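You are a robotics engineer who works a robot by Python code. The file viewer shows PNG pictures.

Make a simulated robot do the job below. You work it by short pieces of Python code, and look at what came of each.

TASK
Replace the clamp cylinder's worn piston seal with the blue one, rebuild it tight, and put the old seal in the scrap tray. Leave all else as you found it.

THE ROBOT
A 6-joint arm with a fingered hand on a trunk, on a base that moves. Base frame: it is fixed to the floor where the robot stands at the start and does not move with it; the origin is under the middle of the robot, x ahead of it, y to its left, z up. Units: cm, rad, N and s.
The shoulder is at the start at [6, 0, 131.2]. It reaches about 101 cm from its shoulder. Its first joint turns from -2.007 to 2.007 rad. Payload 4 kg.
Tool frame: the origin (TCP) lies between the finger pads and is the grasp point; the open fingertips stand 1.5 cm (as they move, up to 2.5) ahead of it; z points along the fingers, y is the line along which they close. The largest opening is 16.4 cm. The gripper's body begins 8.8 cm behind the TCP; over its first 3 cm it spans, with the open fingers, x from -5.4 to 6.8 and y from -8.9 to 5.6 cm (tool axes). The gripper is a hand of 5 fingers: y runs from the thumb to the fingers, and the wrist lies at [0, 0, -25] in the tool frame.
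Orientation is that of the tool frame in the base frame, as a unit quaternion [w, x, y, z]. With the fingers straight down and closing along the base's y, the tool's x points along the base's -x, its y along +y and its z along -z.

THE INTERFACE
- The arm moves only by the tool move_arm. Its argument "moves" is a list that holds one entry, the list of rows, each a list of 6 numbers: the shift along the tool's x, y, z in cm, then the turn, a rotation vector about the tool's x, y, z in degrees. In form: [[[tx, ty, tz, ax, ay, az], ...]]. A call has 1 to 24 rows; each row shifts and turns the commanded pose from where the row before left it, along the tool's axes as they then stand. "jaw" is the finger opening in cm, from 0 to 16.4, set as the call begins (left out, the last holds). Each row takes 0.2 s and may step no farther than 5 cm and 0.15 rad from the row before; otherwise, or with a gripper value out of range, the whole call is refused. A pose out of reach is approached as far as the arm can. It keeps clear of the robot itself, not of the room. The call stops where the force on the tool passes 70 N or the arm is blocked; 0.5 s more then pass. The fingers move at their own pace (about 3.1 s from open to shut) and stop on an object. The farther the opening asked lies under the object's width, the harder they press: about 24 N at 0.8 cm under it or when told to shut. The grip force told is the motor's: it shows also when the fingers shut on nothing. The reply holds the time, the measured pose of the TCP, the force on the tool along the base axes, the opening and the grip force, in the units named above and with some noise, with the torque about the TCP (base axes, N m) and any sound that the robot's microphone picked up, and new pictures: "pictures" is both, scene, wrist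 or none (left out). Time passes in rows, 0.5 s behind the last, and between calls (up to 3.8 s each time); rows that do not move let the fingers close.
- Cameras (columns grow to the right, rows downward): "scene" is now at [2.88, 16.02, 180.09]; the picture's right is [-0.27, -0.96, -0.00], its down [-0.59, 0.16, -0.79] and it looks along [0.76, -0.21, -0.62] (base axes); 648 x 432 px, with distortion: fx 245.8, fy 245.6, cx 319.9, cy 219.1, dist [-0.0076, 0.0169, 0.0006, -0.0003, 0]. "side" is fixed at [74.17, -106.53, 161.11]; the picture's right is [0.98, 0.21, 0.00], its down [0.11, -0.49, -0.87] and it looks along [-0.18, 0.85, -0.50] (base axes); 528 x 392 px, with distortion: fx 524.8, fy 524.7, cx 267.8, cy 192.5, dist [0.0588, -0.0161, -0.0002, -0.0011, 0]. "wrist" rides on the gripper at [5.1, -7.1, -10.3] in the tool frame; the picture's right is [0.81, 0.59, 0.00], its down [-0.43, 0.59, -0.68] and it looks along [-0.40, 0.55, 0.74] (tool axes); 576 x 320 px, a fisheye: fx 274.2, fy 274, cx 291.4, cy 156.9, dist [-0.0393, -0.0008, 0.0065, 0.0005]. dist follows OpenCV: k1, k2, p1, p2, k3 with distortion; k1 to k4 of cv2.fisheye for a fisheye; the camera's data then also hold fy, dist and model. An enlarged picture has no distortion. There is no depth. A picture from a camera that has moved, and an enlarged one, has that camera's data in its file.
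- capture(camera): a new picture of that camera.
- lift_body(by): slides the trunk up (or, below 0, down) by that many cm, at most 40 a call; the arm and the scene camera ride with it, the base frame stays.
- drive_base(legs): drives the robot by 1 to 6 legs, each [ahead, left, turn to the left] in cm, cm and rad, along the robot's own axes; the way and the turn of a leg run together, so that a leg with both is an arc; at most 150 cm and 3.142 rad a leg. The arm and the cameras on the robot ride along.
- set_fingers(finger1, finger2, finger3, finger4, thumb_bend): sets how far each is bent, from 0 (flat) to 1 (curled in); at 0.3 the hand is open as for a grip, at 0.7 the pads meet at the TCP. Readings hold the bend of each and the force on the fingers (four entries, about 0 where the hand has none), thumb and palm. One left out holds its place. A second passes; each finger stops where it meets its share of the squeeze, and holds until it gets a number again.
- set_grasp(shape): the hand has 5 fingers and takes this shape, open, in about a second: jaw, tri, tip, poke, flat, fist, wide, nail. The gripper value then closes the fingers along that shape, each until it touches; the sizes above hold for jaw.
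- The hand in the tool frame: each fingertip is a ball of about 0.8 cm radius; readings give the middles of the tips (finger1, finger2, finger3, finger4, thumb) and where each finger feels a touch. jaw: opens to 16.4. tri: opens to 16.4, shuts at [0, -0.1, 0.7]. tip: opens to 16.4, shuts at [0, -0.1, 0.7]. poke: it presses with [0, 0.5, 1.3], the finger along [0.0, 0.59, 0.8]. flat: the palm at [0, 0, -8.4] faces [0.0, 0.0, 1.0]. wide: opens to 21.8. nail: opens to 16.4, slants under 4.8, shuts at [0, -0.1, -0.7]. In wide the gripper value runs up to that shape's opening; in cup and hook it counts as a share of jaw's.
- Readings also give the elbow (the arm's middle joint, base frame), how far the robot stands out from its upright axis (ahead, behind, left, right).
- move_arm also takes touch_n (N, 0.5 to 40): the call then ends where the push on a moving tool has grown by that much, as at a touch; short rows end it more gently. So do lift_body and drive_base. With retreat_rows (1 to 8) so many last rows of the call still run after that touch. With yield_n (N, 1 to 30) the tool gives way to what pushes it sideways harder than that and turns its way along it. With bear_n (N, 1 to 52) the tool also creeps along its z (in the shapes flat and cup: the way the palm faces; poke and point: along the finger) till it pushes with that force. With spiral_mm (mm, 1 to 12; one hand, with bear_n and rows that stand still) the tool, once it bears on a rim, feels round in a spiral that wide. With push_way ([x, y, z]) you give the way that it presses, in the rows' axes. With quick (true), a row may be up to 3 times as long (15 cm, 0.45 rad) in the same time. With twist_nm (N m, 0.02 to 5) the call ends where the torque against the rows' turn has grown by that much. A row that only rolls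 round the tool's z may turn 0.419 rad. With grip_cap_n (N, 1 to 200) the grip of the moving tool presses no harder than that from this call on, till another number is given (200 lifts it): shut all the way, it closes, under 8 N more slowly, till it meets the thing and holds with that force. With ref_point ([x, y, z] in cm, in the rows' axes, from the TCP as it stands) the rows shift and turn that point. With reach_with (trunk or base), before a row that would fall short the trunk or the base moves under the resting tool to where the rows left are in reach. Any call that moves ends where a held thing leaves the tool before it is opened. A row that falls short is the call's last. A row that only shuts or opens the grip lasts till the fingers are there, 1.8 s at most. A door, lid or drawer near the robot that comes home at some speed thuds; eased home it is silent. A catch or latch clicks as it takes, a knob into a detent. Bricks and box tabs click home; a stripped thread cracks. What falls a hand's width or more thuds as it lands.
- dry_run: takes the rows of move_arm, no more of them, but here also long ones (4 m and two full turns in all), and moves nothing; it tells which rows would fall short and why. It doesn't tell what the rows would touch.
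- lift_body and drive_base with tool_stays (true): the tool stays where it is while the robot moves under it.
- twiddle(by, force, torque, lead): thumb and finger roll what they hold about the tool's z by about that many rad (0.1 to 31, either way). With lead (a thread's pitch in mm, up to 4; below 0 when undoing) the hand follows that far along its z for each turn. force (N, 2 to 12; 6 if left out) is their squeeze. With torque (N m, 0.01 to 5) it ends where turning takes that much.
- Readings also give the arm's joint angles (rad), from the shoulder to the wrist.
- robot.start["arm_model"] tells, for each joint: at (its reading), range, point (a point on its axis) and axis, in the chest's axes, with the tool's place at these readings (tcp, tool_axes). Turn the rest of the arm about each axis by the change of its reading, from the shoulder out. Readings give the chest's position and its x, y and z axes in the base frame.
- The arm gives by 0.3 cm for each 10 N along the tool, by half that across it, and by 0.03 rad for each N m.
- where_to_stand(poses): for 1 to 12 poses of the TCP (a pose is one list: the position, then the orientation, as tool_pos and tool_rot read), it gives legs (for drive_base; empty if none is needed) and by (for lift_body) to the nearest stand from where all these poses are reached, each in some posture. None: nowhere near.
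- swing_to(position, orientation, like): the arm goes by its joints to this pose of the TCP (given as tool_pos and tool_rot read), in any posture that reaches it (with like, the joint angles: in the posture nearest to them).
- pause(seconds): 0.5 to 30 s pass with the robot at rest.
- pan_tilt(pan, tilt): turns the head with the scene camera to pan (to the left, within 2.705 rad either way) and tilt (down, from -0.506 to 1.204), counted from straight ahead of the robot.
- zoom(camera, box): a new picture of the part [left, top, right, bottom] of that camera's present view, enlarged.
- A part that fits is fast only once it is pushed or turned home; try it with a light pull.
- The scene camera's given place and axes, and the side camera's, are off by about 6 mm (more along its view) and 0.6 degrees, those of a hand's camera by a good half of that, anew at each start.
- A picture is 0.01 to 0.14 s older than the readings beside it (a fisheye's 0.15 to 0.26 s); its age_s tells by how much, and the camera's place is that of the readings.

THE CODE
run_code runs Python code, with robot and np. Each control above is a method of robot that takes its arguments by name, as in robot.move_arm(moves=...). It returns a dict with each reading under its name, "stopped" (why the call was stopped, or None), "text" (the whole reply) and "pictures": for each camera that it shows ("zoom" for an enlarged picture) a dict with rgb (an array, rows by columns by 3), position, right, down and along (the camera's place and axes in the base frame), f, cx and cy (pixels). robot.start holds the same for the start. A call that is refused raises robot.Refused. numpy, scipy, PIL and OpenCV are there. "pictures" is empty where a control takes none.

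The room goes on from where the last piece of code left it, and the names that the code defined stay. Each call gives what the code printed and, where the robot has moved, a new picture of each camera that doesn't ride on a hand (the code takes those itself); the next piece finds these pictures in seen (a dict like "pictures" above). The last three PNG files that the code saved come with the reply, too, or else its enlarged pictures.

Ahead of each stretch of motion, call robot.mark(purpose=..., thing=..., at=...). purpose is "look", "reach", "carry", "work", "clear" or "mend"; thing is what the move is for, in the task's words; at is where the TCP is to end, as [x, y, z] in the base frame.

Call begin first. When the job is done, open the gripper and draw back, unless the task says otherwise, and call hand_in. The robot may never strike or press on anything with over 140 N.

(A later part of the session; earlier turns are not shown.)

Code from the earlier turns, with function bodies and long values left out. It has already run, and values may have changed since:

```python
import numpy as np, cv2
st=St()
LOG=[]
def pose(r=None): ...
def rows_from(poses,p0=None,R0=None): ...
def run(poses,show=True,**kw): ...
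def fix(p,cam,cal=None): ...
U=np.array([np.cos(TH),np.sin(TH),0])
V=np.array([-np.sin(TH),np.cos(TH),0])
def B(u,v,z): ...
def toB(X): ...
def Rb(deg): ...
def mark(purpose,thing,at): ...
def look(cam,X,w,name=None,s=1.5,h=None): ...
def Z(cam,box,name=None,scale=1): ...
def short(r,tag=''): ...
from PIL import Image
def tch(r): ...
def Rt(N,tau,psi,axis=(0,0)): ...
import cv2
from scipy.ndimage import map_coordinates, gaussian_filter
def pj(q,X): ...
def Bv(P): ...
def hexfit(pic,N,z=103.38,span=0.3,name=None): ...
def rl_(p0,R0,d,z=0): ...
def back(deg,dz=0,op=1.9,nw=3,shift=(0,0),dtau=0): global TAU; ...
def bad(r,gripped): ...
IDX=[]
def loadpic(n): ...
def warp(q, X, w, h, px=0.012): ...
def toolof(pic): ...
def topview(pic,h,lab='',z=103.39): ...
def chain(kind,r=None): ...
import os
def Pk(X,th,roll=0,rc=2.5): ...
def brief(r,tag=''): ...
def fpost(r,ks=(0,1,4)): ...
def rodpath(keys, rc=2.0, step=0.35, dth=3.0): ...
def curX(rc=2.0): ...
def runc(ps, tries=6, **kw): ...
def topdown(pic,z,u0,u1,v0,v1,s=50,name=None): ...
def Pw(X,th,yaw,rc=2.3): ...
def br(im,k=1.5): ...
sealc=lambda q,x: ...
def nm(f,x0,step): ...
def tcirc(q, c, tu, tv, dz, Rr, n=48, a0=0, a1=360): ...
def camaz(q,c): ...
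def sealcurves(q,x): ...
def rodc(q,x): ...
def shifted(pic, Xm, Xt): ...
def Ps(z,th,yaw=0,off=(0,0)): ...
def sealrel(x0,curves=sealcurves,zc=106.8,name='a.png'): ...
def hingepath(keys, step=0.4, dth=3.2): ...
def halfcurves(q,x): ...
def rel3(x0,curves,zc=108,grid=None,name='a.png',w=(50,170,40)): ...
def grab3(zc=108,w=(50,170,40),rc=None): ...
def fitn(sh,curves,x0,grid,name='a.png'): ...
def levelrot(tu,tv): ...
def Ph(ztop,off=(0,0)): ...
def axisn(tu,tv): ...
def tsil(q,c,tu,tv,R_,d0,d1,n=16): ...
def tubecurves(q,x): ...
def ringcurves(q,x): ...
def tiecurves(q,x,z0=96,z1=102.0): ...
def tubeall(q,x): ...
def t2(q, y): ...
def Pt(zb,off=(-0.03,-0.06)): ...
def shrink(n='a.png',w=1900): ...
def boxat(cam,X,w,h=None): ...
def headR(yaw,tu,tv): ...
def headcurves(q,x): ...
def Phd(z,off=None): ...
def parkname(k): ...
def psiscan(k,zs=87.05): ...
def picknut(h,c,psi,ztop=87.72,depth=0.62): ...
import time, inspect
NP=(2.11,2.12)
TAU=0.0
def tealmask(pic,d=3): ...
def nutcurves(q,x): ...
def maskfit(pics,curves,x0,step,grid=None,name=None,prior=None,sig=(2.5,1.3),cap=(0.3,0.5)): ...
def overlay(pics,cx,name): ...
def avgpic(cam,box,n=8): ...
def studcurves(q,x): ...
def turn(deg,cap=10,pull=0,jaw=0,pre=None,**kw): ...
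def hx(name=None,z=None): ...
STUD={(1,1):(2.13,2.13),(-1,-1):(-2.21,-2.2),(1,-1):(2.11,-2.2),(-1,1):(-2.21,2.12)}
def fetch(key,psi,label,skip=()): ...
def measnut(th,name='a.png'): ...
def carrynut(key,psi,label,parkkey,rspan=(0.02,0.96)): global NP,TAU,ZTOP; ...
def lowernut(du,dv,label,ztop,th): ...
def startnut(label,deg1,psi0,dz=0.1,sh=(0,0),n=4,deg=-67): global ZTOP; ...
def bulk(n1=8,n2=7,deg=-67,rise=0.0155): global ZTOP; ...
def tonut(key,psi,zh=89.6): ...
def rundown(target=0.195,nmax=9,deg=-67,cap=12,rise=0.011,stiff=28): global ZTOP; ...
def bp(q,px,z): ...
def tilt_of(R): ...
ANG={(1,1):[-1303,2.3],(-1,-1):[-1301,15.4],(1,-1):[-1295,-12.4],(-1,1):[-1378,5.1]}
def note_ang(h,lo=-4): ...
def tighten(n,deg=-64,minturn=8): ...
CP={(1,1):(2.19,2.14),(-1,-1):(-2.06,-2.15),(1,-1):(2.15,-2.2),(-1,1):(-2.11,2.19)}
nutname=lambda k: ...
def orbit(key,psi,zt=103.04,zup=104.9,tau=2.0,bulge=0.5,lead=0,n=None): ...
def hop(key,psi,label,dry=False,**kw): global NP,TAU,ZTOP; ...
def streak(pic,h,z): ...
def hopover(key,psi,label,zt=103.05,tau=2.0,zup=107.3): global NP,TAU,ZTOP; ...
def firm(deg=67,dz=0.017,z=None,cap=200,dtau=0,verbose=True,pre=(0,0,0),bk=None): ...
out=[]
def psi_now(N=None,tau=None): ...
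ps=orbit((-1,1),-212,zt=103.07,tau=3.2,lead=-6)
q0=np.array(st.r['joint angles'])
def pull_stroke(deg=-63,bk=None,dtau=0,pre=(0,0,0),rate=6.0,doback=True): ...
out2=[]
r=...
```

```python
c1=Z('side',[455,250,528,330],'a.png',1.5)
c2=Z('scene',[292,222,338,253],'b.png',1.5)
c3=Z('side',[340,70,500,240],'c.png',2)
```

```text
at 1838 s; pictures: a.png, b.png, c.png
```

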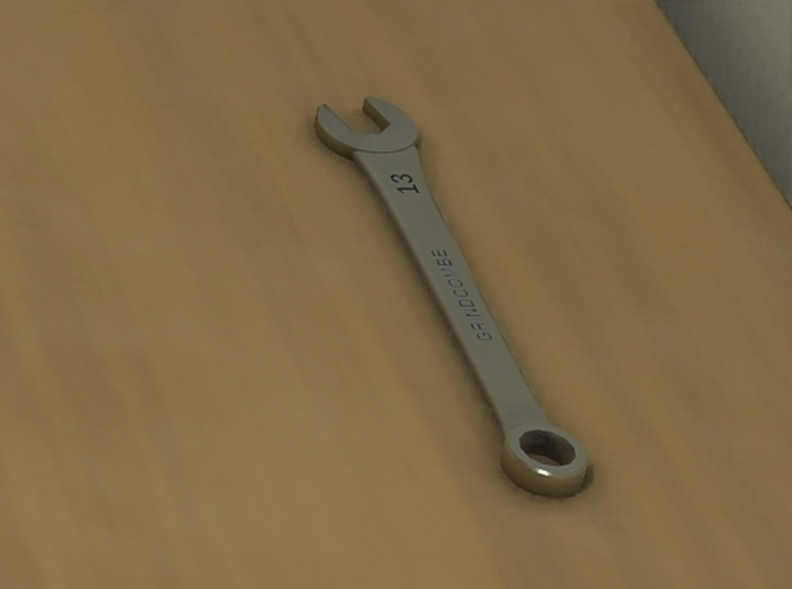

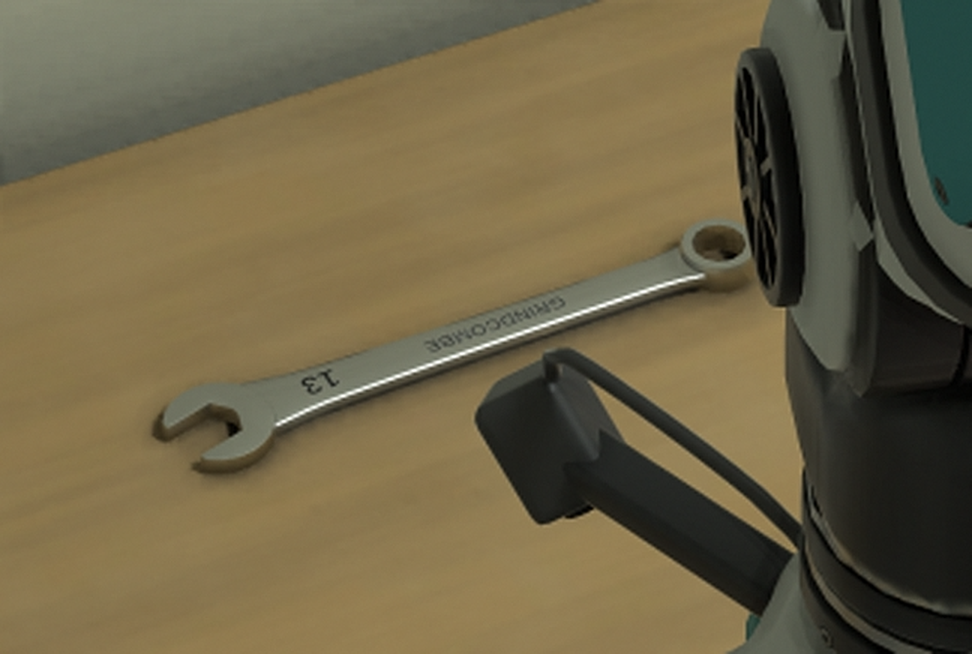

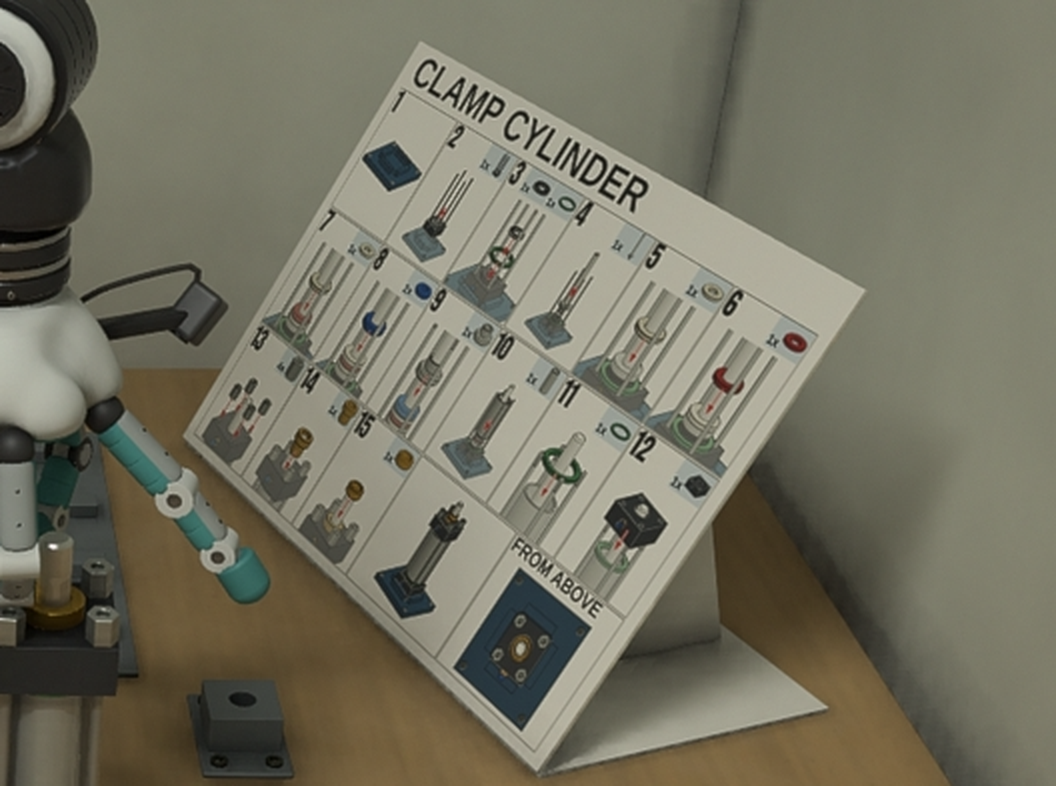

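```python
for r in LOG:
    if 'tool_pos' not in r or not (258<r['time_s']<268 or 610<r['time_s']<672 or 752<r['time_s']<816): continue
    p,R=pose(r); t=toB(p); M=Rb(0).T@R
    if max(r['finger forces'])<3: continue
    print('%.0f'%r['time_s'],r.get('shape'),t.round(1),'psi%.0f t%.0f'%(-np.degrees(np.arctan2(M[1,0],M[0,0])),tilt_of(R)),'M',r['moment'][2],'F',r['force'],'ff',r['finger forces'][:5])
```

```text
260 nail [  2.2   2.3 102.6] psi-118 t0 M 0.0 F [0.5, -0.3, 1.0] ff [0.1, 2.9, 6.0, 0.0, 6.1]
261 nail [  2.2   2.3 102.6] psi-118 t0 M -0.02 F [2.5, -0.1, 0.2] ff [0.0, 3.0, 5.9, 0.1, 5.8]
262 nail [  2.2   2.3 102.6] psi-118 t0 M -0.03 F [1.7, 0.1, 0.3] ff [0.1, 6.3, 9.5, 0.0, 11.5]
262 nail [  2.2   2.3 102.6] psi-118 t0 M -0.02 F [1.0, -0.2, 0.1] ff [0.1, 10.3, 14.6, 0.0, 19.9]
263 nail [  2.2   2.3 102.6] psi-112 t0 M -0.07 F [1.4, 2.3, 0.1] ff [0.0, 10.3, 15.5, 0.0, 21.3]
263 nail [  2.1   2.4 102.6] psi-106 t0 M -0.1 F [0.4, 2.1, -0.3] ff [0.1, 10.6, 15.1, 0.0, 22.2]
264 nail [  2.1   2.4 102.6] psi-106 t0 M -0.1 F [0.1, 2.0, 0.6] ff [0.0, 10.5, 15.0, 0.0, 22.5]
265 nail [  2.1   2.3 102.6] psi-102 t0 M -0.2 F [0.1, 2.1, 0.7] ff [0.0, 11.3, 15.1, 0.0, 25.6]
265 nail [  2.2   2.4 102.7] psi-97 t0 M -0.46 F [-0.8, 3.0, 2.3] ff [0.0, 9.7, 15.6, 0.0, 42.2]
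266 nail [  2.1   2.3 102.6] psi-110 t0 M -0.07 F [1.1, 2.9, -0.8] ff [0.0, 13.1, 13.7, 0.0, 22.0]
610 nail [  2.2  -1.9 102.5] psi-87 t15 M -0.03 F [-0.1, 1.1, -0.4] ff [0.0, 9.5, 16.5, 0.0, 21.7]
612 nail [  2.5  -2.1 102.6] psi-25 t15 M -0.11 F [2.9, -2.1, 0.4] ff [0.1, 18.2, 11.1, 0.1, 20.2]
615 nail [  2.4  -1.9 102.7] psi-93 t15 M -0.03 F [-0.9, 0.7, 0.0] ff [0.0, 10.2, 14.8, 0.1, 21.0]
616 nail [  2.4  -1.9 102.7] psi-87 t15 M -0.01 F [-0.7, 1.4, 0.7] ff [0.1, 11.0, 14.4, 0.1, 21.6]
618 nail [  2.2  -2.1 102.7] psi-38 t15 M -0.21 F [2.3, -0.9, 0.1] ff [0.1, 15.7, 14.0, 0.1, 20.4]
628 nail [  2.4  -2.2 102.8] psi-37 t15 M -0.01 F [0.8, -3.7, 7.1] ff [0.0, 0.0, 12.8, 0.0, 25.2]
633 nail [  2.2  -1.9 102.4] psi-93 t15 M -0.02 F [0.0, 0.3, 0.3] ff [0.0, 10.8, 15.4, 0.0, 20.1]
636 nail [  2.3  -2.  102.6] psi-25 t15 M -0.14 F [2.8, -3.7, -0.1] ff [0.1, 19.5, 11.6, 0.1, 22.6]
640 nail [  2.3  -1.9 102.6] psi-89 t15 M 0.02 F [-0.6, 2.7, 4.8] ff [0.1, 3.4, 6.3, 0.0, 9.3]
642 nail [  2.3  -1.9 102.8] psi-47 t15 M -0.17 F [-2.3, 0.3, 3.1] ff [0.0, 6.0, 22.2, 0.1, 28.0]
647 nail [  2.2  -1.9 102.7] psi-87 t15 M 0.0 F [0.5, -0.4, 0.6] ff [0.0, 7.0, 12.1, 0.0, 14.4]
649 nail [  2.3  -2.1 102.6] psi-40 t15 M -0.16 F [1.6, -2.0, -0.5] ff [0.1, 12.7, 14.1, 0.1, 17.9]
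650 nail [  2.3  -2.1 102.6] psi-38 t15 M -0.16 F [2.0, -0.8, 0.0] ff [0.1, 15.1, 13.9, 0.0, 21.2]
652 nail [  2.3  -2.1 102.6] psi-37 t15 M -0.23 F [2.9, -1.4, 0.8] ff [0.1, 18.4, 13.1, 0.1, 23.1]
653 nail [  2.3  -2.1 102.6] psi-35 t15 M -0.19 F [2.4, -1.5, 0.2] ff [0.0, 19.1, 12.4, 0.1, 23.8]
654 nail [  2.3  -2.1 102.8] psi-33 t15 M -0.17 F [1.3, -2.3, 3.5] ff [0.0, 13.6, 15.9, 0.1, 17.1]
659 nail [  2.2  -1.9 102.7] psi-82 t15 M -0.03 F [0.5, 1.1, -0.5] ff [0.1, 8.4, 13.0, 0.0, 16.0]
660 nail [  2.2  -1.9 102.7] psi-32 t15 M -0.18 F [2.1, 0.2, -0.6] ff [0.1, 13.1, 14.2, 0.1, 20.2]
661 nail [  2.2  -1.9 102.7] psi-29 t15 M -0.19 F [1.8, -2.0, -0.2] ff [0.1, 14.2, 13.6, 0.1, 22.6]
662 nail [  2.2  -2.  102.7] psi-26 t15 M -0.19 F [2.7, -2.9, 2.0] ff [0.0, 15.9, 13.5, 0.1, 23.4]
663 nail [  2.2  -2.  102.6] psi-23 t15 M -0.24 F [1.0, -2.1, -0.3] ff [0.1, 17.8, 11.5, 0.0, 24.2]
668 nail [  2.2  -2.  102.5] psi-70 t15 M 0.0 F [0.3, -0.7, 0.5] ff [0.1, 10.4, 16.0, 0.0, 20.7]
669 nail [  2.2  -2.1 102.5] psi-21 t15 M -0.21 F [1.5, -2.7, -0.1] ff [0.0, 13.2, 12.0, 0.0, 19.1]
670 nail [  2.3  -2.  102.6] psi-18 t15 M -0.2 F [2.2, -1.7, -0.3] ff [0.0, 16.6, 13.4, 0.1, 23.1]
671 nail [  2.3  -2.1 102.8] psi-14 t15 M -0.23 F [2.6, -2.1, -0.6] ff [0.0, 19.4, 11.2, 0.1, 24.1]
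753 nail [  2.1  -2.2 103. ] psi-104 t2 M 0.02 F [-0.8, -1.4, -0.3] ff [0.1, 8.8, 7.5, 0.0, 14.1]
754 nail [  2.2  -2.2 103. ] psi-82 t2 M -0.21 F [0.7, 0.2, 1.8] ff [0.0, 12.3, 13.0, 0.0, 20.2]
755 nail [  2.2  -2.2 103. ] psi-78 t2 M -0.13 F [0.6, 0.8, 3.0] ff [0.0, 13.9, 13.3, 0.0, 21.4]
756 nail [  2.2  -2.3 103. ] psi-73 t2 M -0.18 F [0.1, 0.6, 3.6] ff [0.0, 13.9, 13.4, 0.1, 21.8]
757 nail [  2.2  -2.1 103. ] psi-69 t3 M -0.08 F [-0.3, 0.9, 4.0] ff [0.1, 13.6, 13.6, 0.0, 21.7]
758 nail [  2.2  -2.1 103. ] psi-65 t2 M -0.1 F [-0.4, 0.2, 2.4] ff [0.1, 12.7, 13.4, 0.0, 21.8]
767 nail [  5.8   2.4 104.2] psi-51 t5 M -0.07 F [-1.6, 1.4, 1.2] ff [0.0, 0.0, 0.1, 0.0, 3.0]
768 nail [  5.7   2.6 104.3] psi-50 t8 M 0.03 F [0.3, 1.4, 1.0] ff [0.1, 0.0, 0.0, 0.0, 3.1]
769 nail [  5.7   2.7 104.3] psi-50 t12 M 0.18 F [1.4, -0.8, 3.3] ff [0.1, 0.0, 0.0, 0.0, 12.4]
769 nail [  5.7   2.7 104.2] psi-50 t14 M 0.23 F [1.4, -0.4, 4.8] ff [0.0, 0.0, 0.0, 0.1, 21.4]
770 nail [  5.7   2.8 104.2] psi-50 t16 M 0.24 F [1.8, -0.2, 7.7] ff [0.0, 0.0, 0.0, 0.0, 35.3]
771 nail [  5.5   2.9 104.2] psi-50 t17 M 0.28 F [1.4, 0.1, 13.4] ff [0.0, 0.1, 0.0, 0.0, 59.4]
772 nail [  5.6   2.8 103.9] psi-50 t18 M 0.3 F [2.0, 0.9, 11.9] ff [0.0, 0.0, 0.0, 0.1, 60.2]
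782 nail [  5.3   2.3 104.3] psi-49 t5 M -0.03 F [-0.4, 0.2, 1.1] ff [0.1, 0.0, 0.0, 0.1, 4.1]
782 nail [  5.2   2.4 104.2] psi-49 t13 M 0.04 F [0.4, 0.9, 2.8] ff [0.0, 0.0, 0.0, 0.0, 8.4]
783 nail [  5.2   2.4 104.1] psi-49 t15 M 0.09 F [-0.1, -1.5, 2.4] ff [0.0, 0.0, 0.1, 0.2, 12.4]
784 nail [  5.    2.4 104.1] psi-49 t17 M 0.08 F [-2.3, 0.2, 5.0] ff [0.0, 0.1, 0.0, 0.0, 34.0]
785 nail [  5.1   2.5 104.2] psi-48 t19 M 0.03 F [-4.0, -0.4, 7.8] ff [0.0, 0.0, 0.0, 0.0, 49.1]
786 nail [  5.    2.7 104.2] psi-48 t20 M 0.16 F [-2.5, 0.4, 9.8] ff [0.0, 0.0, 0.1, 0.0, 60.8]
786 nail [  5.    2.7 104. ] psi-48 t22 M 0.11 F [-4.2, 0.4, 10.0] ff [0.0, 0.0, 0.1, 0.0, 73.2]
787 nail [  4.9   2.6 104. ] psi-48 t22 M 0.1 F [-6.1, 0.9, 13.4] ff [0.0, 0.0, 0.0, 0.0, 82.9]
788 nail [  4.8   2.5 103.8] psi-48 t23 M 0.17 F [-6.6, 1.0, 14.4] ff [0.0, 0.1, 0.0, 0.0, 93.0]
789 nail [  4.9   2.4 103.5] psi-48 t23 M 0.25 F [-7.1, 2.0, 14.6] ff [0.0, 0.1, 0.0, 0.1, 100.4]
790 nail [  4.8   2.4 103.4] psi-48 t24 M 0.33 F [-5.5, 2.3, 15.5] ff [0.0, 0.1, 0.0, 0.1, 104.5]
790 nail [  4.8   2.1 103.2] psi-48 t24 M 0.41 F [-7.3, 2.1, 16.7] ff [0.0, 0.0, 0.1, 0.0, 112.9]
792 nail [  4.8   1.9 103.2] psi-49 t25 M 0.19 F [-5.8, 3.8, 14.4] ff [0.0, 0.1, 0.0, 0.0, 113.1]
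793 nail [  4.9   1.8 102.9] psi-48 t25 M 0.36 F [-3.6, 0.9, 14.8] ff [0.0, 0.0, 0.0, 0.0, 79.2]
815 nail [  2.1  -2.2 102.7] psi-79 t12 M -0.11 F [0.3, 1.1, 1.3] ff [0.1, 11.7, 12.4, 0.1, 19.3]
816 nail [  2.1  -2.2 102.8] psi-32 t12 M -0.01 F [1.5, -1.1, 0.5] ff [0.0, 15.4, 9.5, 0.0, 18.7]
at 1838 s; pictures: none, as the robot has not moved
```

```python
for r in LOG:
    for l in r.get('text','').split('\n'):
        if l.startswith('heard'): print(r['time_s'],l)
TV=[]
for n,cam,d in IDX:
    if cam!='wrist' or not (170<n<432): continue
    p,R=toolof(d); t=toB(p)
    if np.hypot(t[0]-2.15,t[1]-2.15)>1.0 or t[2]>108: continue
    pic=loadpic(n); M=Rb(0).T@R
    try: h=hexfit(pic,STUD[(1,1)],103.38,span=0.225)
    except Exception as e: continue
    print(n,'f%.0f'%d['f'],'hex %.0f d %.3f s %.2f'%(h[2],h[3],h[4]),'psi %.0f tilt %.0f z %.1f'%(-np.degrees(np.arctan2(M[1,0],M[0,0])),tilt_of(R),t[2]),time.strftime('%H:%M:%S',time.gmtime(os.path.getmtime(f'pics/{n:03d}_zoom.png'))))
    TV.append(cv2.resize(topview(pic,h,f'{n} {h[2]:.0f}',103.38),None,fx=0.5,fy=0.5,interpolation=cv2.INTER_AREA))
while len(TV)%8: TV.append(TV[0]*0)
Image.fromarray(np.vstack([np.hstack(TV[i:i+8]) for i in range(0,len(TV),8)])).save('a.png')
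```

```text
22.0 heard: pop
1205.9 heard: pop
1341.1 heard: snap
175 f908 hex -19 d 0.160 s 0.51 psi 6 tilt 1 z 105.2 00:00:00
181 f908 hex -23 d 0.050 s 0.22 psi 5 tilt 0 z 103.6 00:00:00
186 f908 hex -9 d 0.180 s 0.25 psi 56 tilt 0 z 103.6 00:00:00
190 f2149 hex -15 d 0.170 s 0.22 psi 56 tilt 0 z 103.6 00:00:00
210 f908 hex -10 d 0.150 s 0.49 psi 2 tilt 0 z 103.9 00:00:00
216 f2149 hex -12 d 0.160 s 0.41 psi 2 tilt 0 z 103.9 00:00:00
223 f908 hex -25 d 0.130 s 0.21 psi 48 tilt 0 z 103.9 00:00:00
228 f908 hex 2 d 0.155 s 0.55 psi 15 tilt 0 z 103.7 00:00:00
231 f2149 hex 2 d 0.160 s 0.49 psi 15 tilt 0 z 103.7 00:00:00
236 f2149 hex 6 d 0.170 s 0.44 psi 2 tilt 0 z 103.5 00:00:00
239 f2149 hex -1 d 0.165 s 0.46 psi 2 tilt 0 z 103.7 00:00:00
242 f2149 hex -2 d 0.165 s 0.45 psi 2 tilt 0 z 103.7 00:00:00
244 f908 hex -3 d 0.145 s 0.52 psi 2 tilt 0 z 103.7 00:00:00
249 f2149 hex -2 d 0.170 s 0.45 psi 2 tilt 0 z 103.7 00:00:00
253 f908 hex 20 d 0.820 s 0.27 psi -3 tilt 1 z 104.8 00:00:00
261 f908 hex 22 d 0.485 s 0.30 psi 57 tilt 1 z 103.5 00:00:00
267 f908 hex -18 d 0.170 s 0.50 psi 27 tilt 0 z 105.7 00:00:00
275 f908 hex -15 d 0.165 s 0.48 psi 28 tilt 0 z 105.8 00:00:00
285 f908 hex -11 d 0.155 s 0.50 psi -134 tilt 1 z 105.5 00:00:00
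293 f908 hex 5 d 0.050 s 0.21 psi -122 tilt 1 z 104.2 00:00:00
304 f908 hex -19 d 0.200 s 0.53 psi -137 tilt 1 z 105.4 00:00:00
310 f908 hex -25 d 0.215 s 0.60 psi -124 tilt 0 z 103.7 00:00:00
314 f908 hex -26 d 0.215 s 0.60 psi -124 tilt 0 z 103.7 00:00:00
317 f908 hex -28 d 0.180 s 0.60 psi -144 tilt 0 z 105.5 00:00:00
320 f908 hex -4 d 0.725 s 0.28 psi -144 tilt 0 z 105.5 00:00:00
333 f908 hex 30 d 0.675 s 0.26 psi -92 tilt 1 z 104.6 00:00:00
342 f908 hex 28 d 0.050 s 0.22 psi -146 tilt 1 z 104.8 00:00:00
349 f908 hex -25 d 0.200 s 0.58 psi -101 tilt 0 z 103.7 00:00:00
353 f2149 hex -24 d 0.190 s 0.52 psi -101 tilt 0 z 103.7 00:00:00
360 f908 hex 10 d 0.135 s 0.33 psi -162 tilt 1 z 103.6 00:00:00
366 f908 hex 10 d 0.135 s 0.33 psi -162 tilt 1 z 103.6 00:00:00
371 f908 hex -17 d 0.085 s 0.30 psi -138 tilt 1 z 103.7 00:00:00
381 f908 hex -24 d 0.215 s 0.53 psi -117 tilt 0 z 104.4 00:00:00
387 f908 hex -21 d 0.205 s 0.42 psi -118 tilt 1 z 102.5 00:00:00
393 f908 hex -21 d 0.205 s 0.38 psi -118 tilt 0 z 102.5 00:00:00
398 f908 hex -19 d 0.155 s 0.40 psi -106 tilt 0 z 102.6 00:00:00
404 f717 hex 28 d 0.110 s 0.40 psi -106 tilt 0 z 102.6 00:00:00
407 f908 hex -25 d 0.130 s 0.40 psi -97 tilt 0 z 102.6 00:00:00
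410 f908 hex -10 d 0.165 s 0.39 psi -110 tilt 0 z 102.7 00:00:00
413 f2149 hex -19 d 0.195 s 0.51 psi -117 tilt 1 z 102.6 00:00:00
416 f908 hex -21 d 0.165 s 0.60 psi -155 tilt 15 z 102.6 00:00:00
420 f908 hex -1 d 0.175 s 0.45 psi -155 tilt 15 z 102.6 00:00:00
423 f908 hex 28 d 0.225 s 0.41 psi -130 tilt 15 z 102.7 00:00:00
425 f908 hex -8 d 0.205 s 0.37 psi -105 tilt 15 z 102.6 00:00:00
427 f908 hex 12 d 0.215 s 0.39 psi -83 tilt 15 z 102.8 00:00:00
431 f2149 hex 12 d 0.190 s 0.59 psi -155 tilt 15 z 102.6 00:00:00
at 1838 s; pictures: a.png
```

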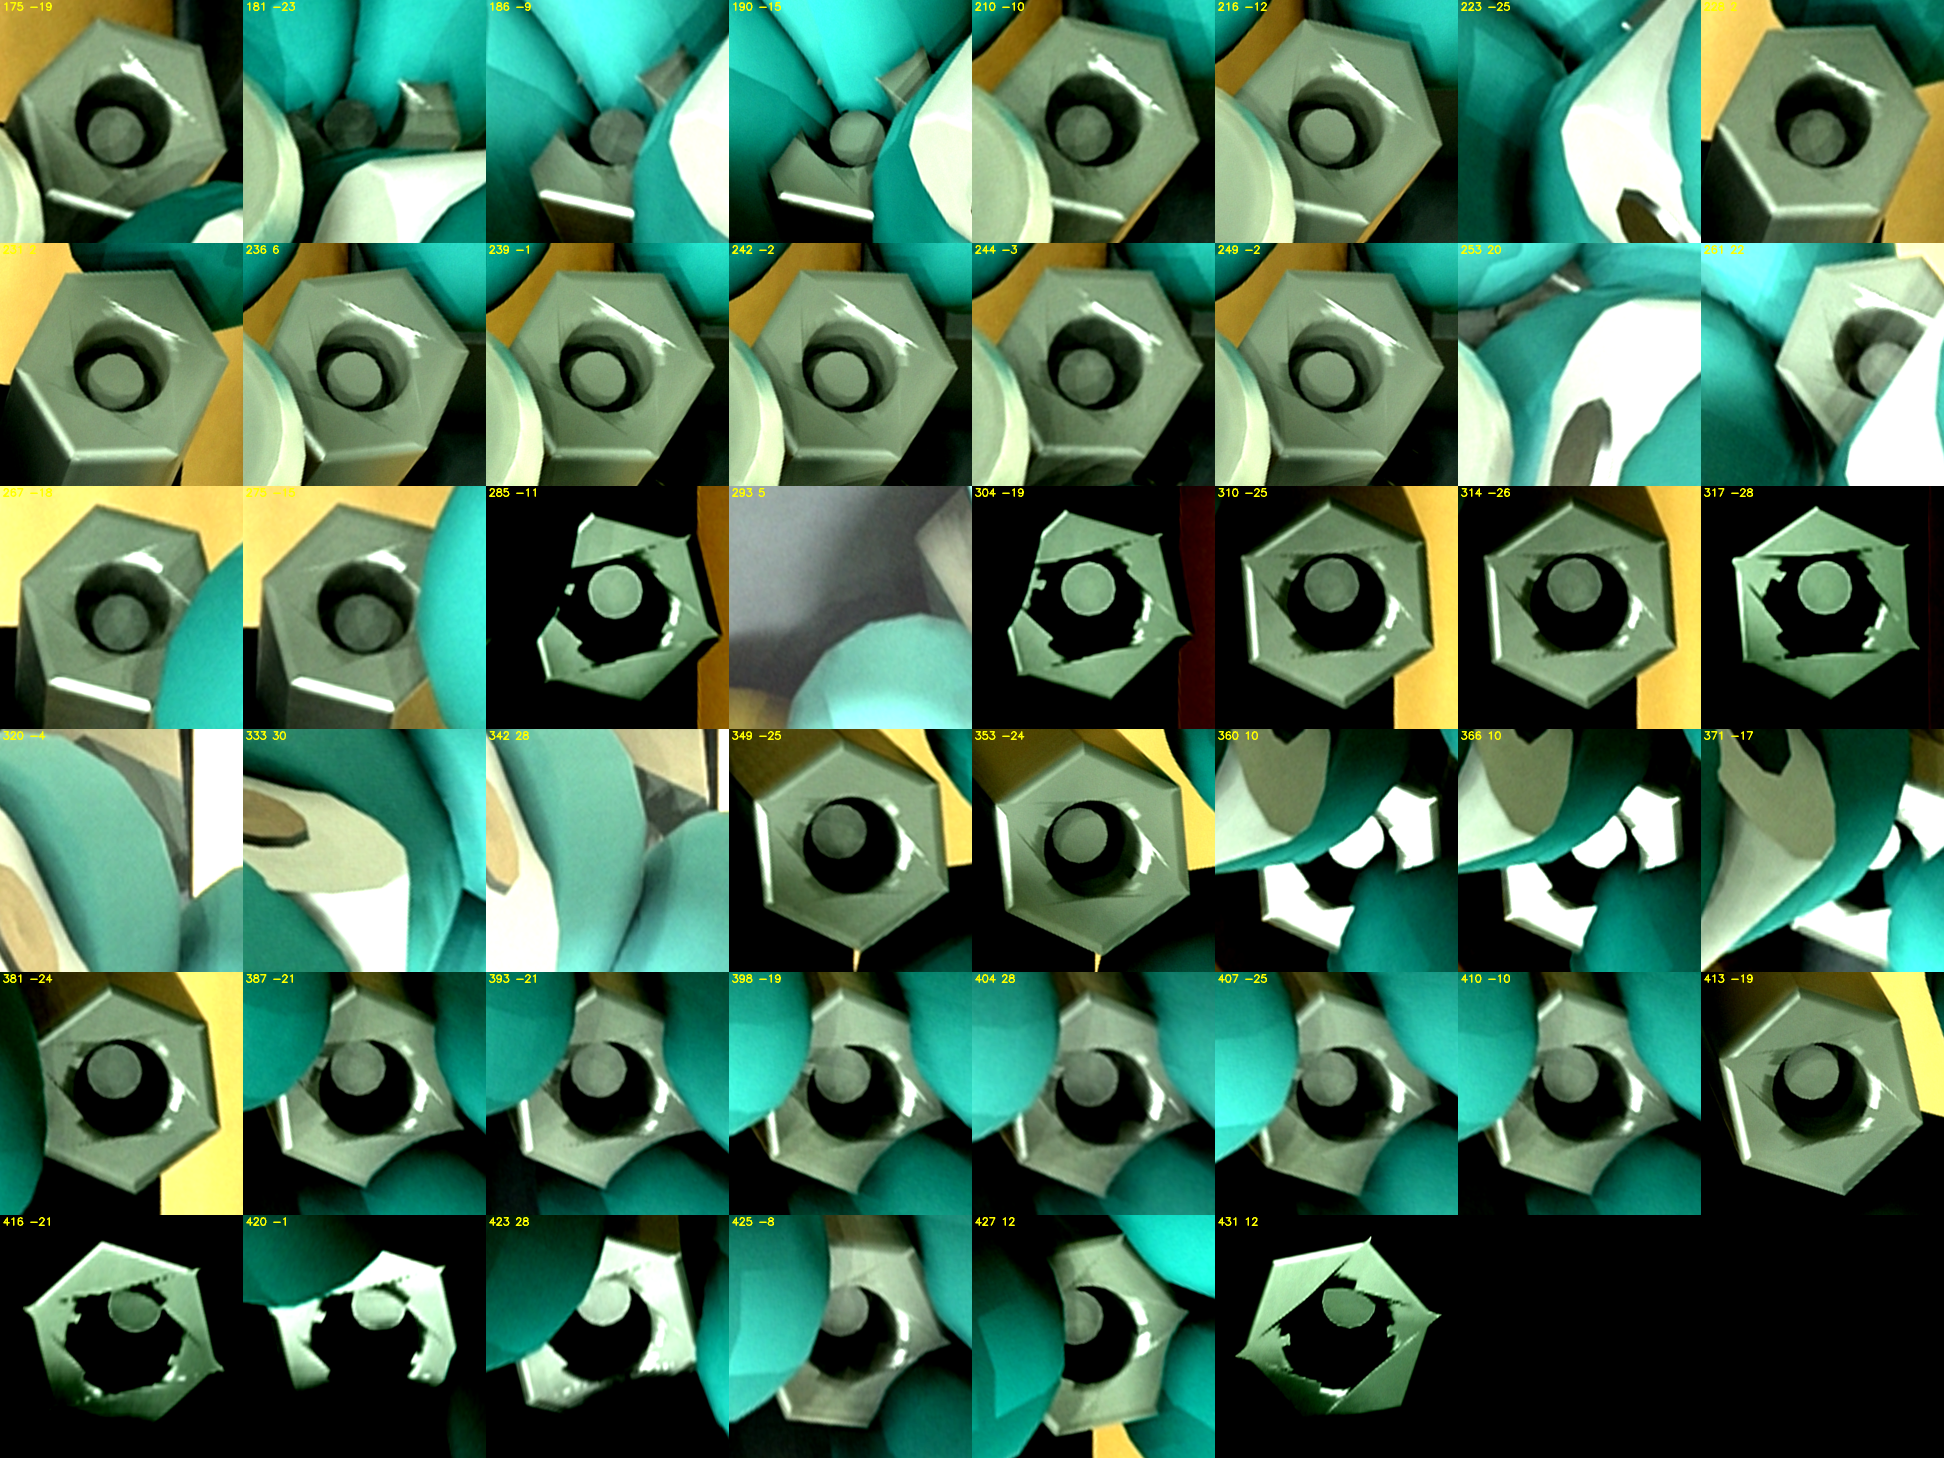

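```python
for r in LOG:
    if 'tool_pos' not in r: continue
    if abs(r['force'][2])>12 and not 766<r['time_s']<800:
        p,R=pose(r); t=toB(p); M=Rb(0).T@R
        print('%.0f'%r['time_s'],r.get('shape'),t.round(1),'psi%.0f t%.0f'%(-np.degrees(np.arctan2(M[1,0],M[0,0])),tilt_of(R)),'M',r['moment'],'F',r['force'],'ff',r['finger forces'],r.get('touch'))
print(chain('nail',1.25))
c=look('side',B(NP[0],NP[1],104.5),50,'a.png',1.5)
```

```text
119 fingers [  1.1  -0.  103.6] psi-18 t0 M [-0.05, 0.26, -0.01] F [-2.2, -0.6, 12.9] ff [0.2, 1.0, 0.0, 0.0, 0.4, 0.1] [[3.51, -1.1, 1.61], [1.56, 2.2, 1.39], None, None, [0.16, -3.01, 1.65]]
121 fingers [  1.2  -0.2 104.1] psi-18 t0 M [-0.45, 0.17, 0.1] F [-2.0, -4.8, 38.8] ff [3.2, 3.5, 0.1, 0.1, 2.4, 0.0] [[2.58, -0.94, 1.3], [1.06, 1.33, 1.31], None, None, [0.33, -1.42, 1.42]]
122 fingers [  1.2  -0.1 104.1] psi-18 t1 M [-0.31, 0.1, 0.0] F [-2.0, -4.1, 21.2] ff [7.9, 8.2, 0.0, 0.0, 23.5, 0.1] [[2.37, -0.4, 1.32], [0.91, 1.39, 1.54], None, None, [0.09, -1.1, 1.3]]
184 tip [  2.2   2.  104.8] psi-3 t0 M [0.19, 0.14, 0.0] F [-4.2, 3.2, 25.0] ff [0.0, 21.0, 8.9, 0.1, 0.3, 0.0] [None, [0.51, 0.6, 1.28], [-0.37, 0.49, 1.25], None, [0.0, -0.57, 1.32]]
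185 tip [  2.2   2.1 104.9] psi12 t0 M [0.22, 0.19, -0.05] F [-5.1, 3.2, 30.8] ff [0.1, 25.1, 11.9, 0.0, 0.0, 0.1] [None, [0.48, 0.66, 1.33], [-0.4, 0.56, 1.32], None, None]
188 tip [  2.1   1.7 103.6] psi57 t1 M [-0.17, 0.07, -0.32] F [-7.2, -3.1, 44.1] ff [0.0, 0.1, 0.0, 0.1, 0.1, 0.0] None
231 fingers [  2.    2.2 104.9] psi-144 t0 M [-0.06, -0.05, -0.01] F [-0.1, -1.1, 13.9] ff [0.0, 10.8, 0.0, 0.0, 0.0, 0.0] [None, [0.18, 0.45, 0.92], None, None, None]
232 fingers [  2.1   2.2 104.7] psi-144 t1 M [-0.07, -0.02, 0.02] F [-0.2, -2.0, 37.9] ff [0.0, 20.5, 20.0, 0.0, 17.3, 0.0] [None, [0.21, 0.4, 1.07], [-0.24, 0.27, 1.02], None, [0.02, -0.39, 0.86]]
233 fingers [  2.1   2.3 104.8] psi-132 t1 M [0.0, -0.02, -0.08] F [-0.8, 0.8, 41.3] ff [0.0, 19.9, 20.5, 0.1, 28.2, 0.1] [None, [0.32, 0.32, 0.9], [-0.23, 0.29, 0.88], None, [-0.15, -0.55, 1.02]]
234 fingers [  2.1   2.2 104.7] psi-118 t1 M [0.03, 0.04, -0.08] F [-1.4, 2.1, 40.2] ff [0.1, 0.1, 20.0, 0.0, 28.2, 0.0] [None, None, [-0.32, 0.17, 0.91], None, [-0.08, -0.45, 0.96]]
235 fingers [  2.1   2.2 104.6] psi-105 t1 M [0.0, 0.07, -0.09] F [-1.2, 2.3, 40.2] ff [0.0, 18.8, 18.8, 0.0, 26.8, 0.1] [None, [0.2, 0.27, 0.89], [-0.39, 0.08, 0.8], None, [0.09, -0.47, 0.94]]
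236 fingers [  2.    2.5 104.6] psi-92 t1 M [0.0, 0.06, -0.05] F [-0.5, 4.1, 42.9] ff [0.1, 22.6, 17.8, 0.0, 26.8, 0.0] [None, [0.25, 0.21, 0.75], [-0.42, -0.02, 0.7], None, [-0.04, -0.36, 0.8]]
252 fingers [  2.2   2.1 103.7] psi-138 t0 M [0.25, -0.21, -0.01] F [-3.8, 5.0, 12.2] ff [0.0, 7.3, 0.0, 0.1, 8.1, 0.0] [None, [0.17, 0.74, 0.86], None, None, [0.03, -0.52, 0.41]]
1130 fingers [ 0.1  1.1 98.4] psi-0 t0 M [-0.06, -0.21, -0.06] F [-2.8, 4.8, 20.8] ff [0.0, 0.0, 0.2, 0.0, 0.0, 0.1] None
[array([ 4.6 , -8.95]), array([ 5.432, -3.594]), array([ 3.209, -0.956]), array([ 1.25, -0.75])]
at 1838 s; pictures: a.png
```

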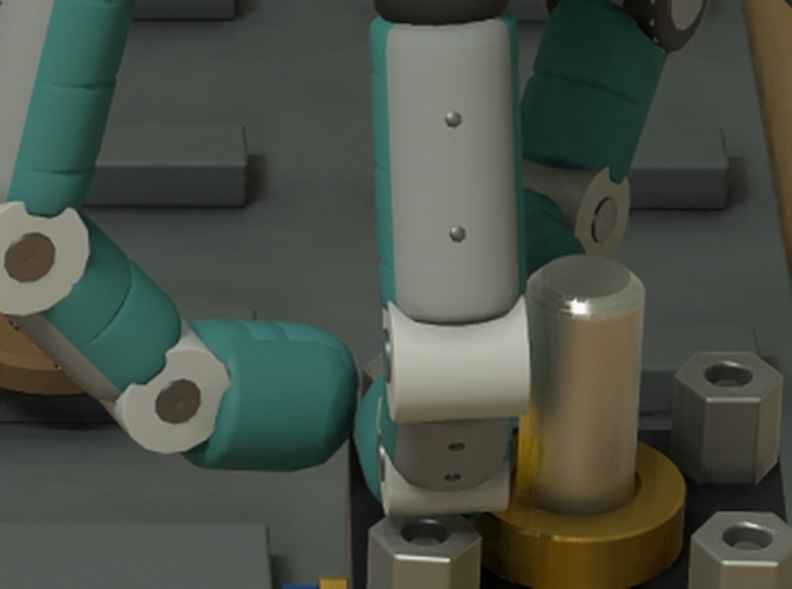

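```python
for n,cam,d in IDX:
    if cam!='side' or n>700: continue
    q=fix(loadpic(n),'side'); uv=pj(q,Bv(np.array([[0,0,100.0],[0,0,89]]))); H,W_=q['rgb'].shape[:2]
    ins=[(0<a<W_ and 0<b<H) for a,b in uv]
    if any(ins) and d['f']>2000: print(n,round(d['f']),ins,end='; ')
print()
now_t=look('side',B(0,0,101),56,None,1); now_b=look('side',B(0,0,89),56,None,1); now_a=look('side',B(0,0,95.5),120,None,1)
print(now_t['f'],now_a['f'])
```

```text
11 3435 [np.True_, np.False_]; 12 3177 [np.False_, np.True_]; 17 3435 [np.True_, np.False_]; 18 3177 [np.False_, np.True_]; 42 3154 [np.True_, np.False_]; 75 3962 [np.True_, np.False_]; 86 3962 [np.True_, np.False_]; 90 3962 [np.True_, np.False_]; 96 3962 [np.True_, np.False_]; 133 3962 [np.True_, np.False_]; 162 3962 [np.True_, np.False_]; 170 3962 [np.True_, np.False_]; 177 3962 [np.True_, np.False_]; 188 3962 [np.True_, np.False_]; 212 4578 [np.True_, np.False_]; 225 4578 [np.True_, np.False_]; 255 4578 [np.True_, np.False_]; 263 4578 [np.True_, np.False_]; 269 4578 [np.True_, np.False_]; 277 3962 [np.True_, np.False_]; 287 3962 [np.True_, np.False_]; 295 4578 [np.True_, np.False_]; 312 4578 [np.True_, np.False_]; 322 4624 [np.True_, np.False_]; 335 5552 [np.True_, np.False_]; 341 6303 [np.True_, np.False_]; 351 6303 [np.True_, np.False_]; 355 6861 [np.True_, np.False_]; 363 8301 [np.True_, np.False_]; 547 6861 [np.True_, np.False_]; 655 8301 [np.True_, np.False_]; 
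4954.1 2313.7
at 1838 s; pictures: 2402_zoom.png, 2404_zoom.png, 2406_zoom.png
```

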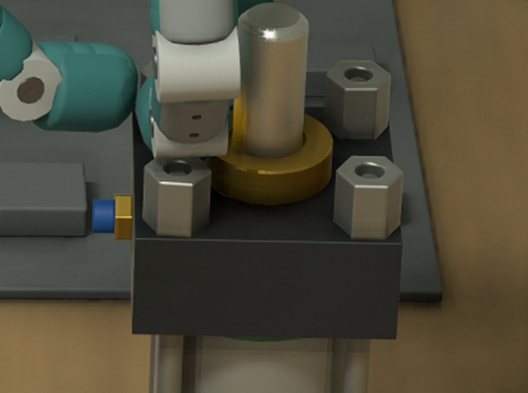

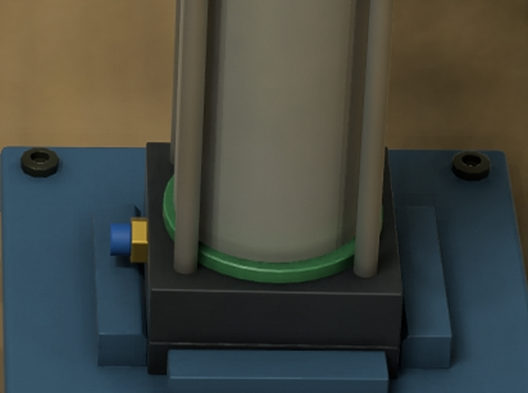

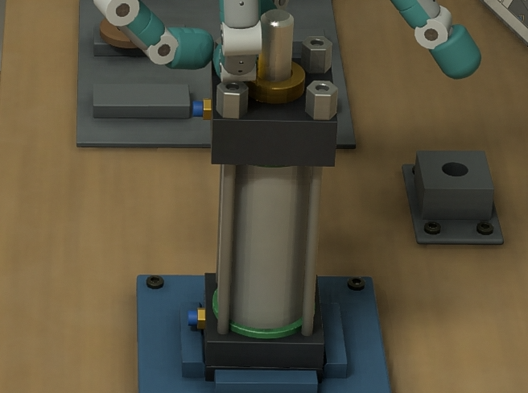

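```python
old_t=loadpic(11); old_b=loadpic(12); old2=loadpic(17)
A1=warp(old_t,np.array([0,0,101.3]),8.5,8.5,0.0125); A2=warp(now_t,np.array([0,0,101.3]),8.5,8.5,0.0125)
B1=warp(old_b,np.array([0,0,89.0]),8.5,5.5,0.0125); B2=warp(now_b,np.array([0,0,89.0]),8.5,5.5,0.0125)
g=lambda a:(255*(a/255.)**0.7).astype(np.uint8)
Image.fromarray(np.vstack([np.hstack([g(A1),g(A2)]),np.hstack([g(B1),g(B2)])])).save('a.png')
print(A1.shape)
def prof(a,x0,x1,y0,y1): return a[y0:y1,x0:x1].astype(float).mean((1,2))
def edge(a,x0,x1,y0,y1):
    p=np.abs(np.gradient(gaussian_filter(prof(a,x0,x1,y0,y1),1.5))); i=int(np.argmax(p[3:-3]))+3; return y0+i+0.5*(p[i-1]-p[i+1])/(p[i-1]-2*p[i]+p[i+1])
```

```text
(680, 680, 3)
at 1838 s; pictures: a.png
```

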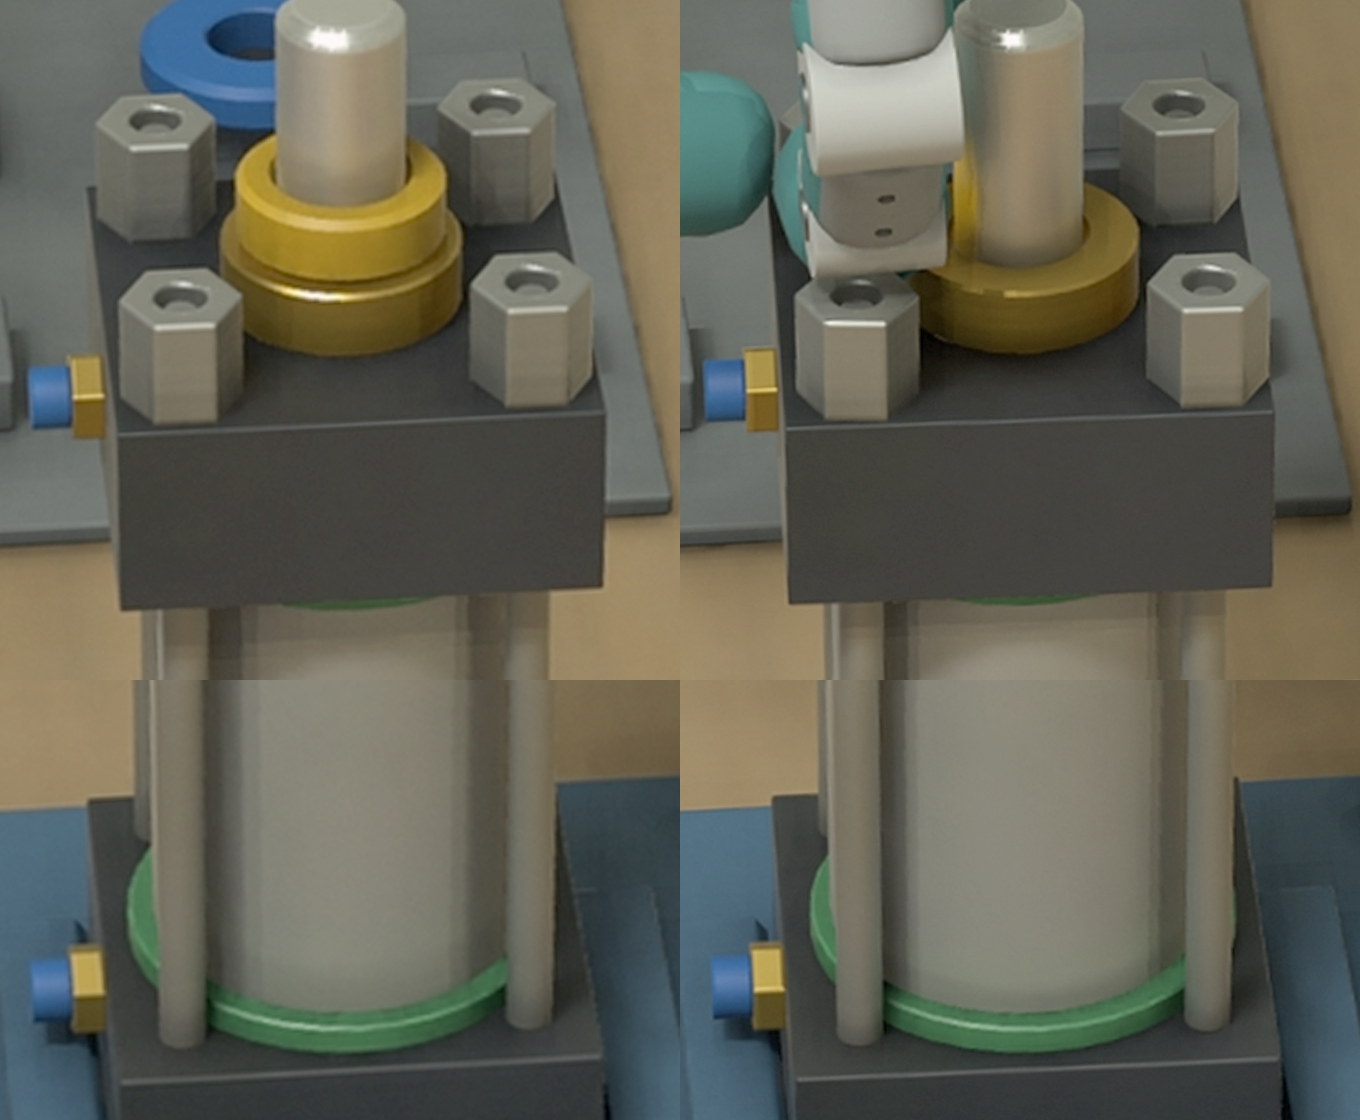

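```python
def shift2(a,b,box,rng=18):
    x0,y0,x1,y1=box; ga=gaussian_filter(a.astype(float).mean(2),1.5); gb=gaussian_filter(b.astype(float).mean(2),1.5)
    def gm(g): gy,gx=np.gradient(g); return np.sqrt(np.hypot(gx,gy)).astype(np.float32)
    T=gm(ga)[y0:y1,x0:x1]; S=gm(gb)[y0-rng:y1+rng,x0-rng:x1+rng]; M=cv2.matchTemplate(S,T,cv2.TM_CCOEFF_NORMED); j,i=np.unravel_index(np.argmax(M),M.shape)
    dy=0.5*(M[j-1,i]-M[j+1,i])/(M[j-1,i]-2*M[j,i]+M[j+1,i]); dx=0.5*(M[j,i-1]-M[j,i+1])/(M[j,i-1]-2*M[j,i]+M[j,i+1]); return round(i+dx-rng,2),round(j+dy-rng,2),round(float(M.max()),2)
A3=warp(old2,np.array([0,0,101.3]),8.5,8.5,0.0125); B3=warp(loadpic(18),np.array([0,0,89.0]),8.5,5.5,0.0125)
for nme,box in (('nut2',(115,285,250,428)),('nut3',(465,248,598,410)),('nut1',(460,70,562,205)),('headL',(105,560,200,625)),('headR',(540,540,625,610)),('port',(25,350,105,440)),('rod',(290,20,420,70))):
    print(nme,shift2(A1,A2,box),shift2(A3,A2,box))
for nme,box in (('footL',(150,335,215,378)),('footR',(500,315,562,358)),('capL',(105,385,200,415)),('capR',(540,360,620,400)),('capBackL',(75,105,130,160)),('oring',(250,320,450,380)),('port',(25,255,105,360))):
    print(nme,shift2(B1,B2,box),shift2(B3,B2,box))
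print('mat',shift2(A1,A2,(615,470,660,530)),shift2(A1,A2,(20,515,90,555)))
```

```text
nut2 (np.float64(-4.49), np.float64(-3.13), 0.7) (np.float64(-4.47), np.float64(-3.13), 0.7)
nut3 (np.float64(-3.37), np.float64(0.11), 0.92) (np.float64(-3.37), np.float64(0.11), 0.92)
nut1 (np.float64(3.39), np.float64(0.3), 0.84) (np.float64(3.39), np.float64(0.3), 0.84)
headL (np.float64(-11.27), np.float64(-6.28), 0.87) (np.float64(-11.29), np.float64(-6.27), 0.87)
headR (np.float64(-10.78), np.float64(-0.81), 0.89) (np.float64(-10.81), np.float64(-0.83), 0.89)
port (np.float64(-6.0), np.float64(-6.6), 0.86) (np.float64(-6.0), np.float64(-6.58), 0.86)
rod (np.float64(-2.09), np.float64(-0.01), 0.67) (np.float64(-2.12), np.float64(0.03), 0.66)
footL (np.float64(-2.34), np.float64(-2.96), 0.91) (np.float64(-2.36), np.float64(-2.94), 0.91)
footR (np.float64(-1.9), np.float64(1.08), 0.92) (np.float64(-1.96), np.float64(1.01), 0.91)
capL (np.float64(-3.01), np.float64(-2.91), 0.91) (np.float64(-3.09), np.float64(-2.9), 0.91)
capR (np.float64(-3.74), np.float64(1.73), 0.85) (np.float64(-3.59), np.float64(1.77), 0.86)
capBackL (np.float64(4.14), np.float64(-2.5), 0.94) (np.float64(4.17), np.float64(-2.5), 0.93)
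oring (np.float64(1.28), np.float64(0.32), 0.91) (np.float64(1.36), np.float64(0.33), 0.9)
port (np.float64(0.39), np.float64(-3.44), 0.92) (np.float64(0.4), np.float64(-3.43), 0.92)
mat (np.float64(-16.97), np.float64(0.04), 0.83) (np.float64(2.8), np.float64(-0.1), 0.86)
at 1838 s; pictures: none, as the robot has not moved
```

```python
p0,R0=st.cp.copy(),st.cR.copy(); mark('work','nut 4: check tightness',p0)
at=lambda ps:rl_(p0,R0,ps+213)
r=run([at(x) for x in (-230,-247,-264)],jaw=1.9,show=False); short(r,'open')
r=run([at(x) for x in (-263.5,-263,-262.5,-262,-252,-243)],jaw=0,grip_cap_n=200,show=False); short(r,'-243'); tch(r)
for x in (-239,-236,-233,-230,-227):
    r=run([at(x)],show=False); c=Z('wrist',[255,115,325,185],None,1); h=hexfit(c,NP,103.41,span=0.15); short(r,f'{x} hex {h[2]:.1f} s{h[4]:.2f}')
    if r['stopped'] or np.linalg.norm(r['force'])>7: break
```

```text
open t=1839.2 B=[ -2.28   2.23 102.92] F=[0.7, 0.3, -0.5] Mz=0.01 w=1.94 g=0.1 ff=[0.0, 0.0, 0.2] 
-243 t=1840.9 B=[ -2.22   2.18 103.16] F=[0.1, 0.2, 2.7] Mz=-0.07 w=0.89 g=24.2 ff=[11.7, 14.5, 21.6] 
      |2: F11.7 r1.24 l0.26 z-0.82 (in0.50 lat-0.29 dn0.69) |3: F14.5 r1.22 l0.16 z-0.78 (in0.61 lat-0.31 dn0.74) |5: F21.6 r1.18 l-0.06 z-0.79 (in0.47 lat0.27 dn0.64)
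-239 hex 9.2 s0.21 t=1841.5 B=[ -2.22   2.19 103.17] F=[0.0, 0.3, 2.2] Mz=-0.1 w=0.88 g=24.8 ff=[13.0, 13.4, 21.9] 
-236 hex 25.1 s0.20 t=1842.1 B=[ -2.22   2.19 103.17] F=[0.7, -0.6, 2.0] Mz=-0.13 w=0.83 g=24.1 ff=[13.2, 13.2, 21.8] 
-233 hex -29.2 s0.24 t=1842.6 B=[ -2.23   2.19 103.17] F=[0.8, 0.4, 2.6] Mz=-0.07 w=0.83 g=24.4 ff=[14.1, 13.3, 21.6] 
-230 hex 25.9 s0.20 t=1843.0 B=[ -2.23   2.19 103.17] F=[0.0, -0.2, 1.1] Mz=-0.08 w=0.83 g=24.1 ff=[14.0, 13.1, 21.7] 
-227 hex 11.2 s0.23 t=1843.4 B=[ -2.24   2.2  103.18] F=[1.2, 0.7, 4.4] Mz=-0.06 w=0.83 g=24.2 ff=[14.7, 12.9, 21.9]
at 1843 s; pictures: scene, side, 2414_zoom.png, 2416_zoom.png, 2418_zoom.png
```

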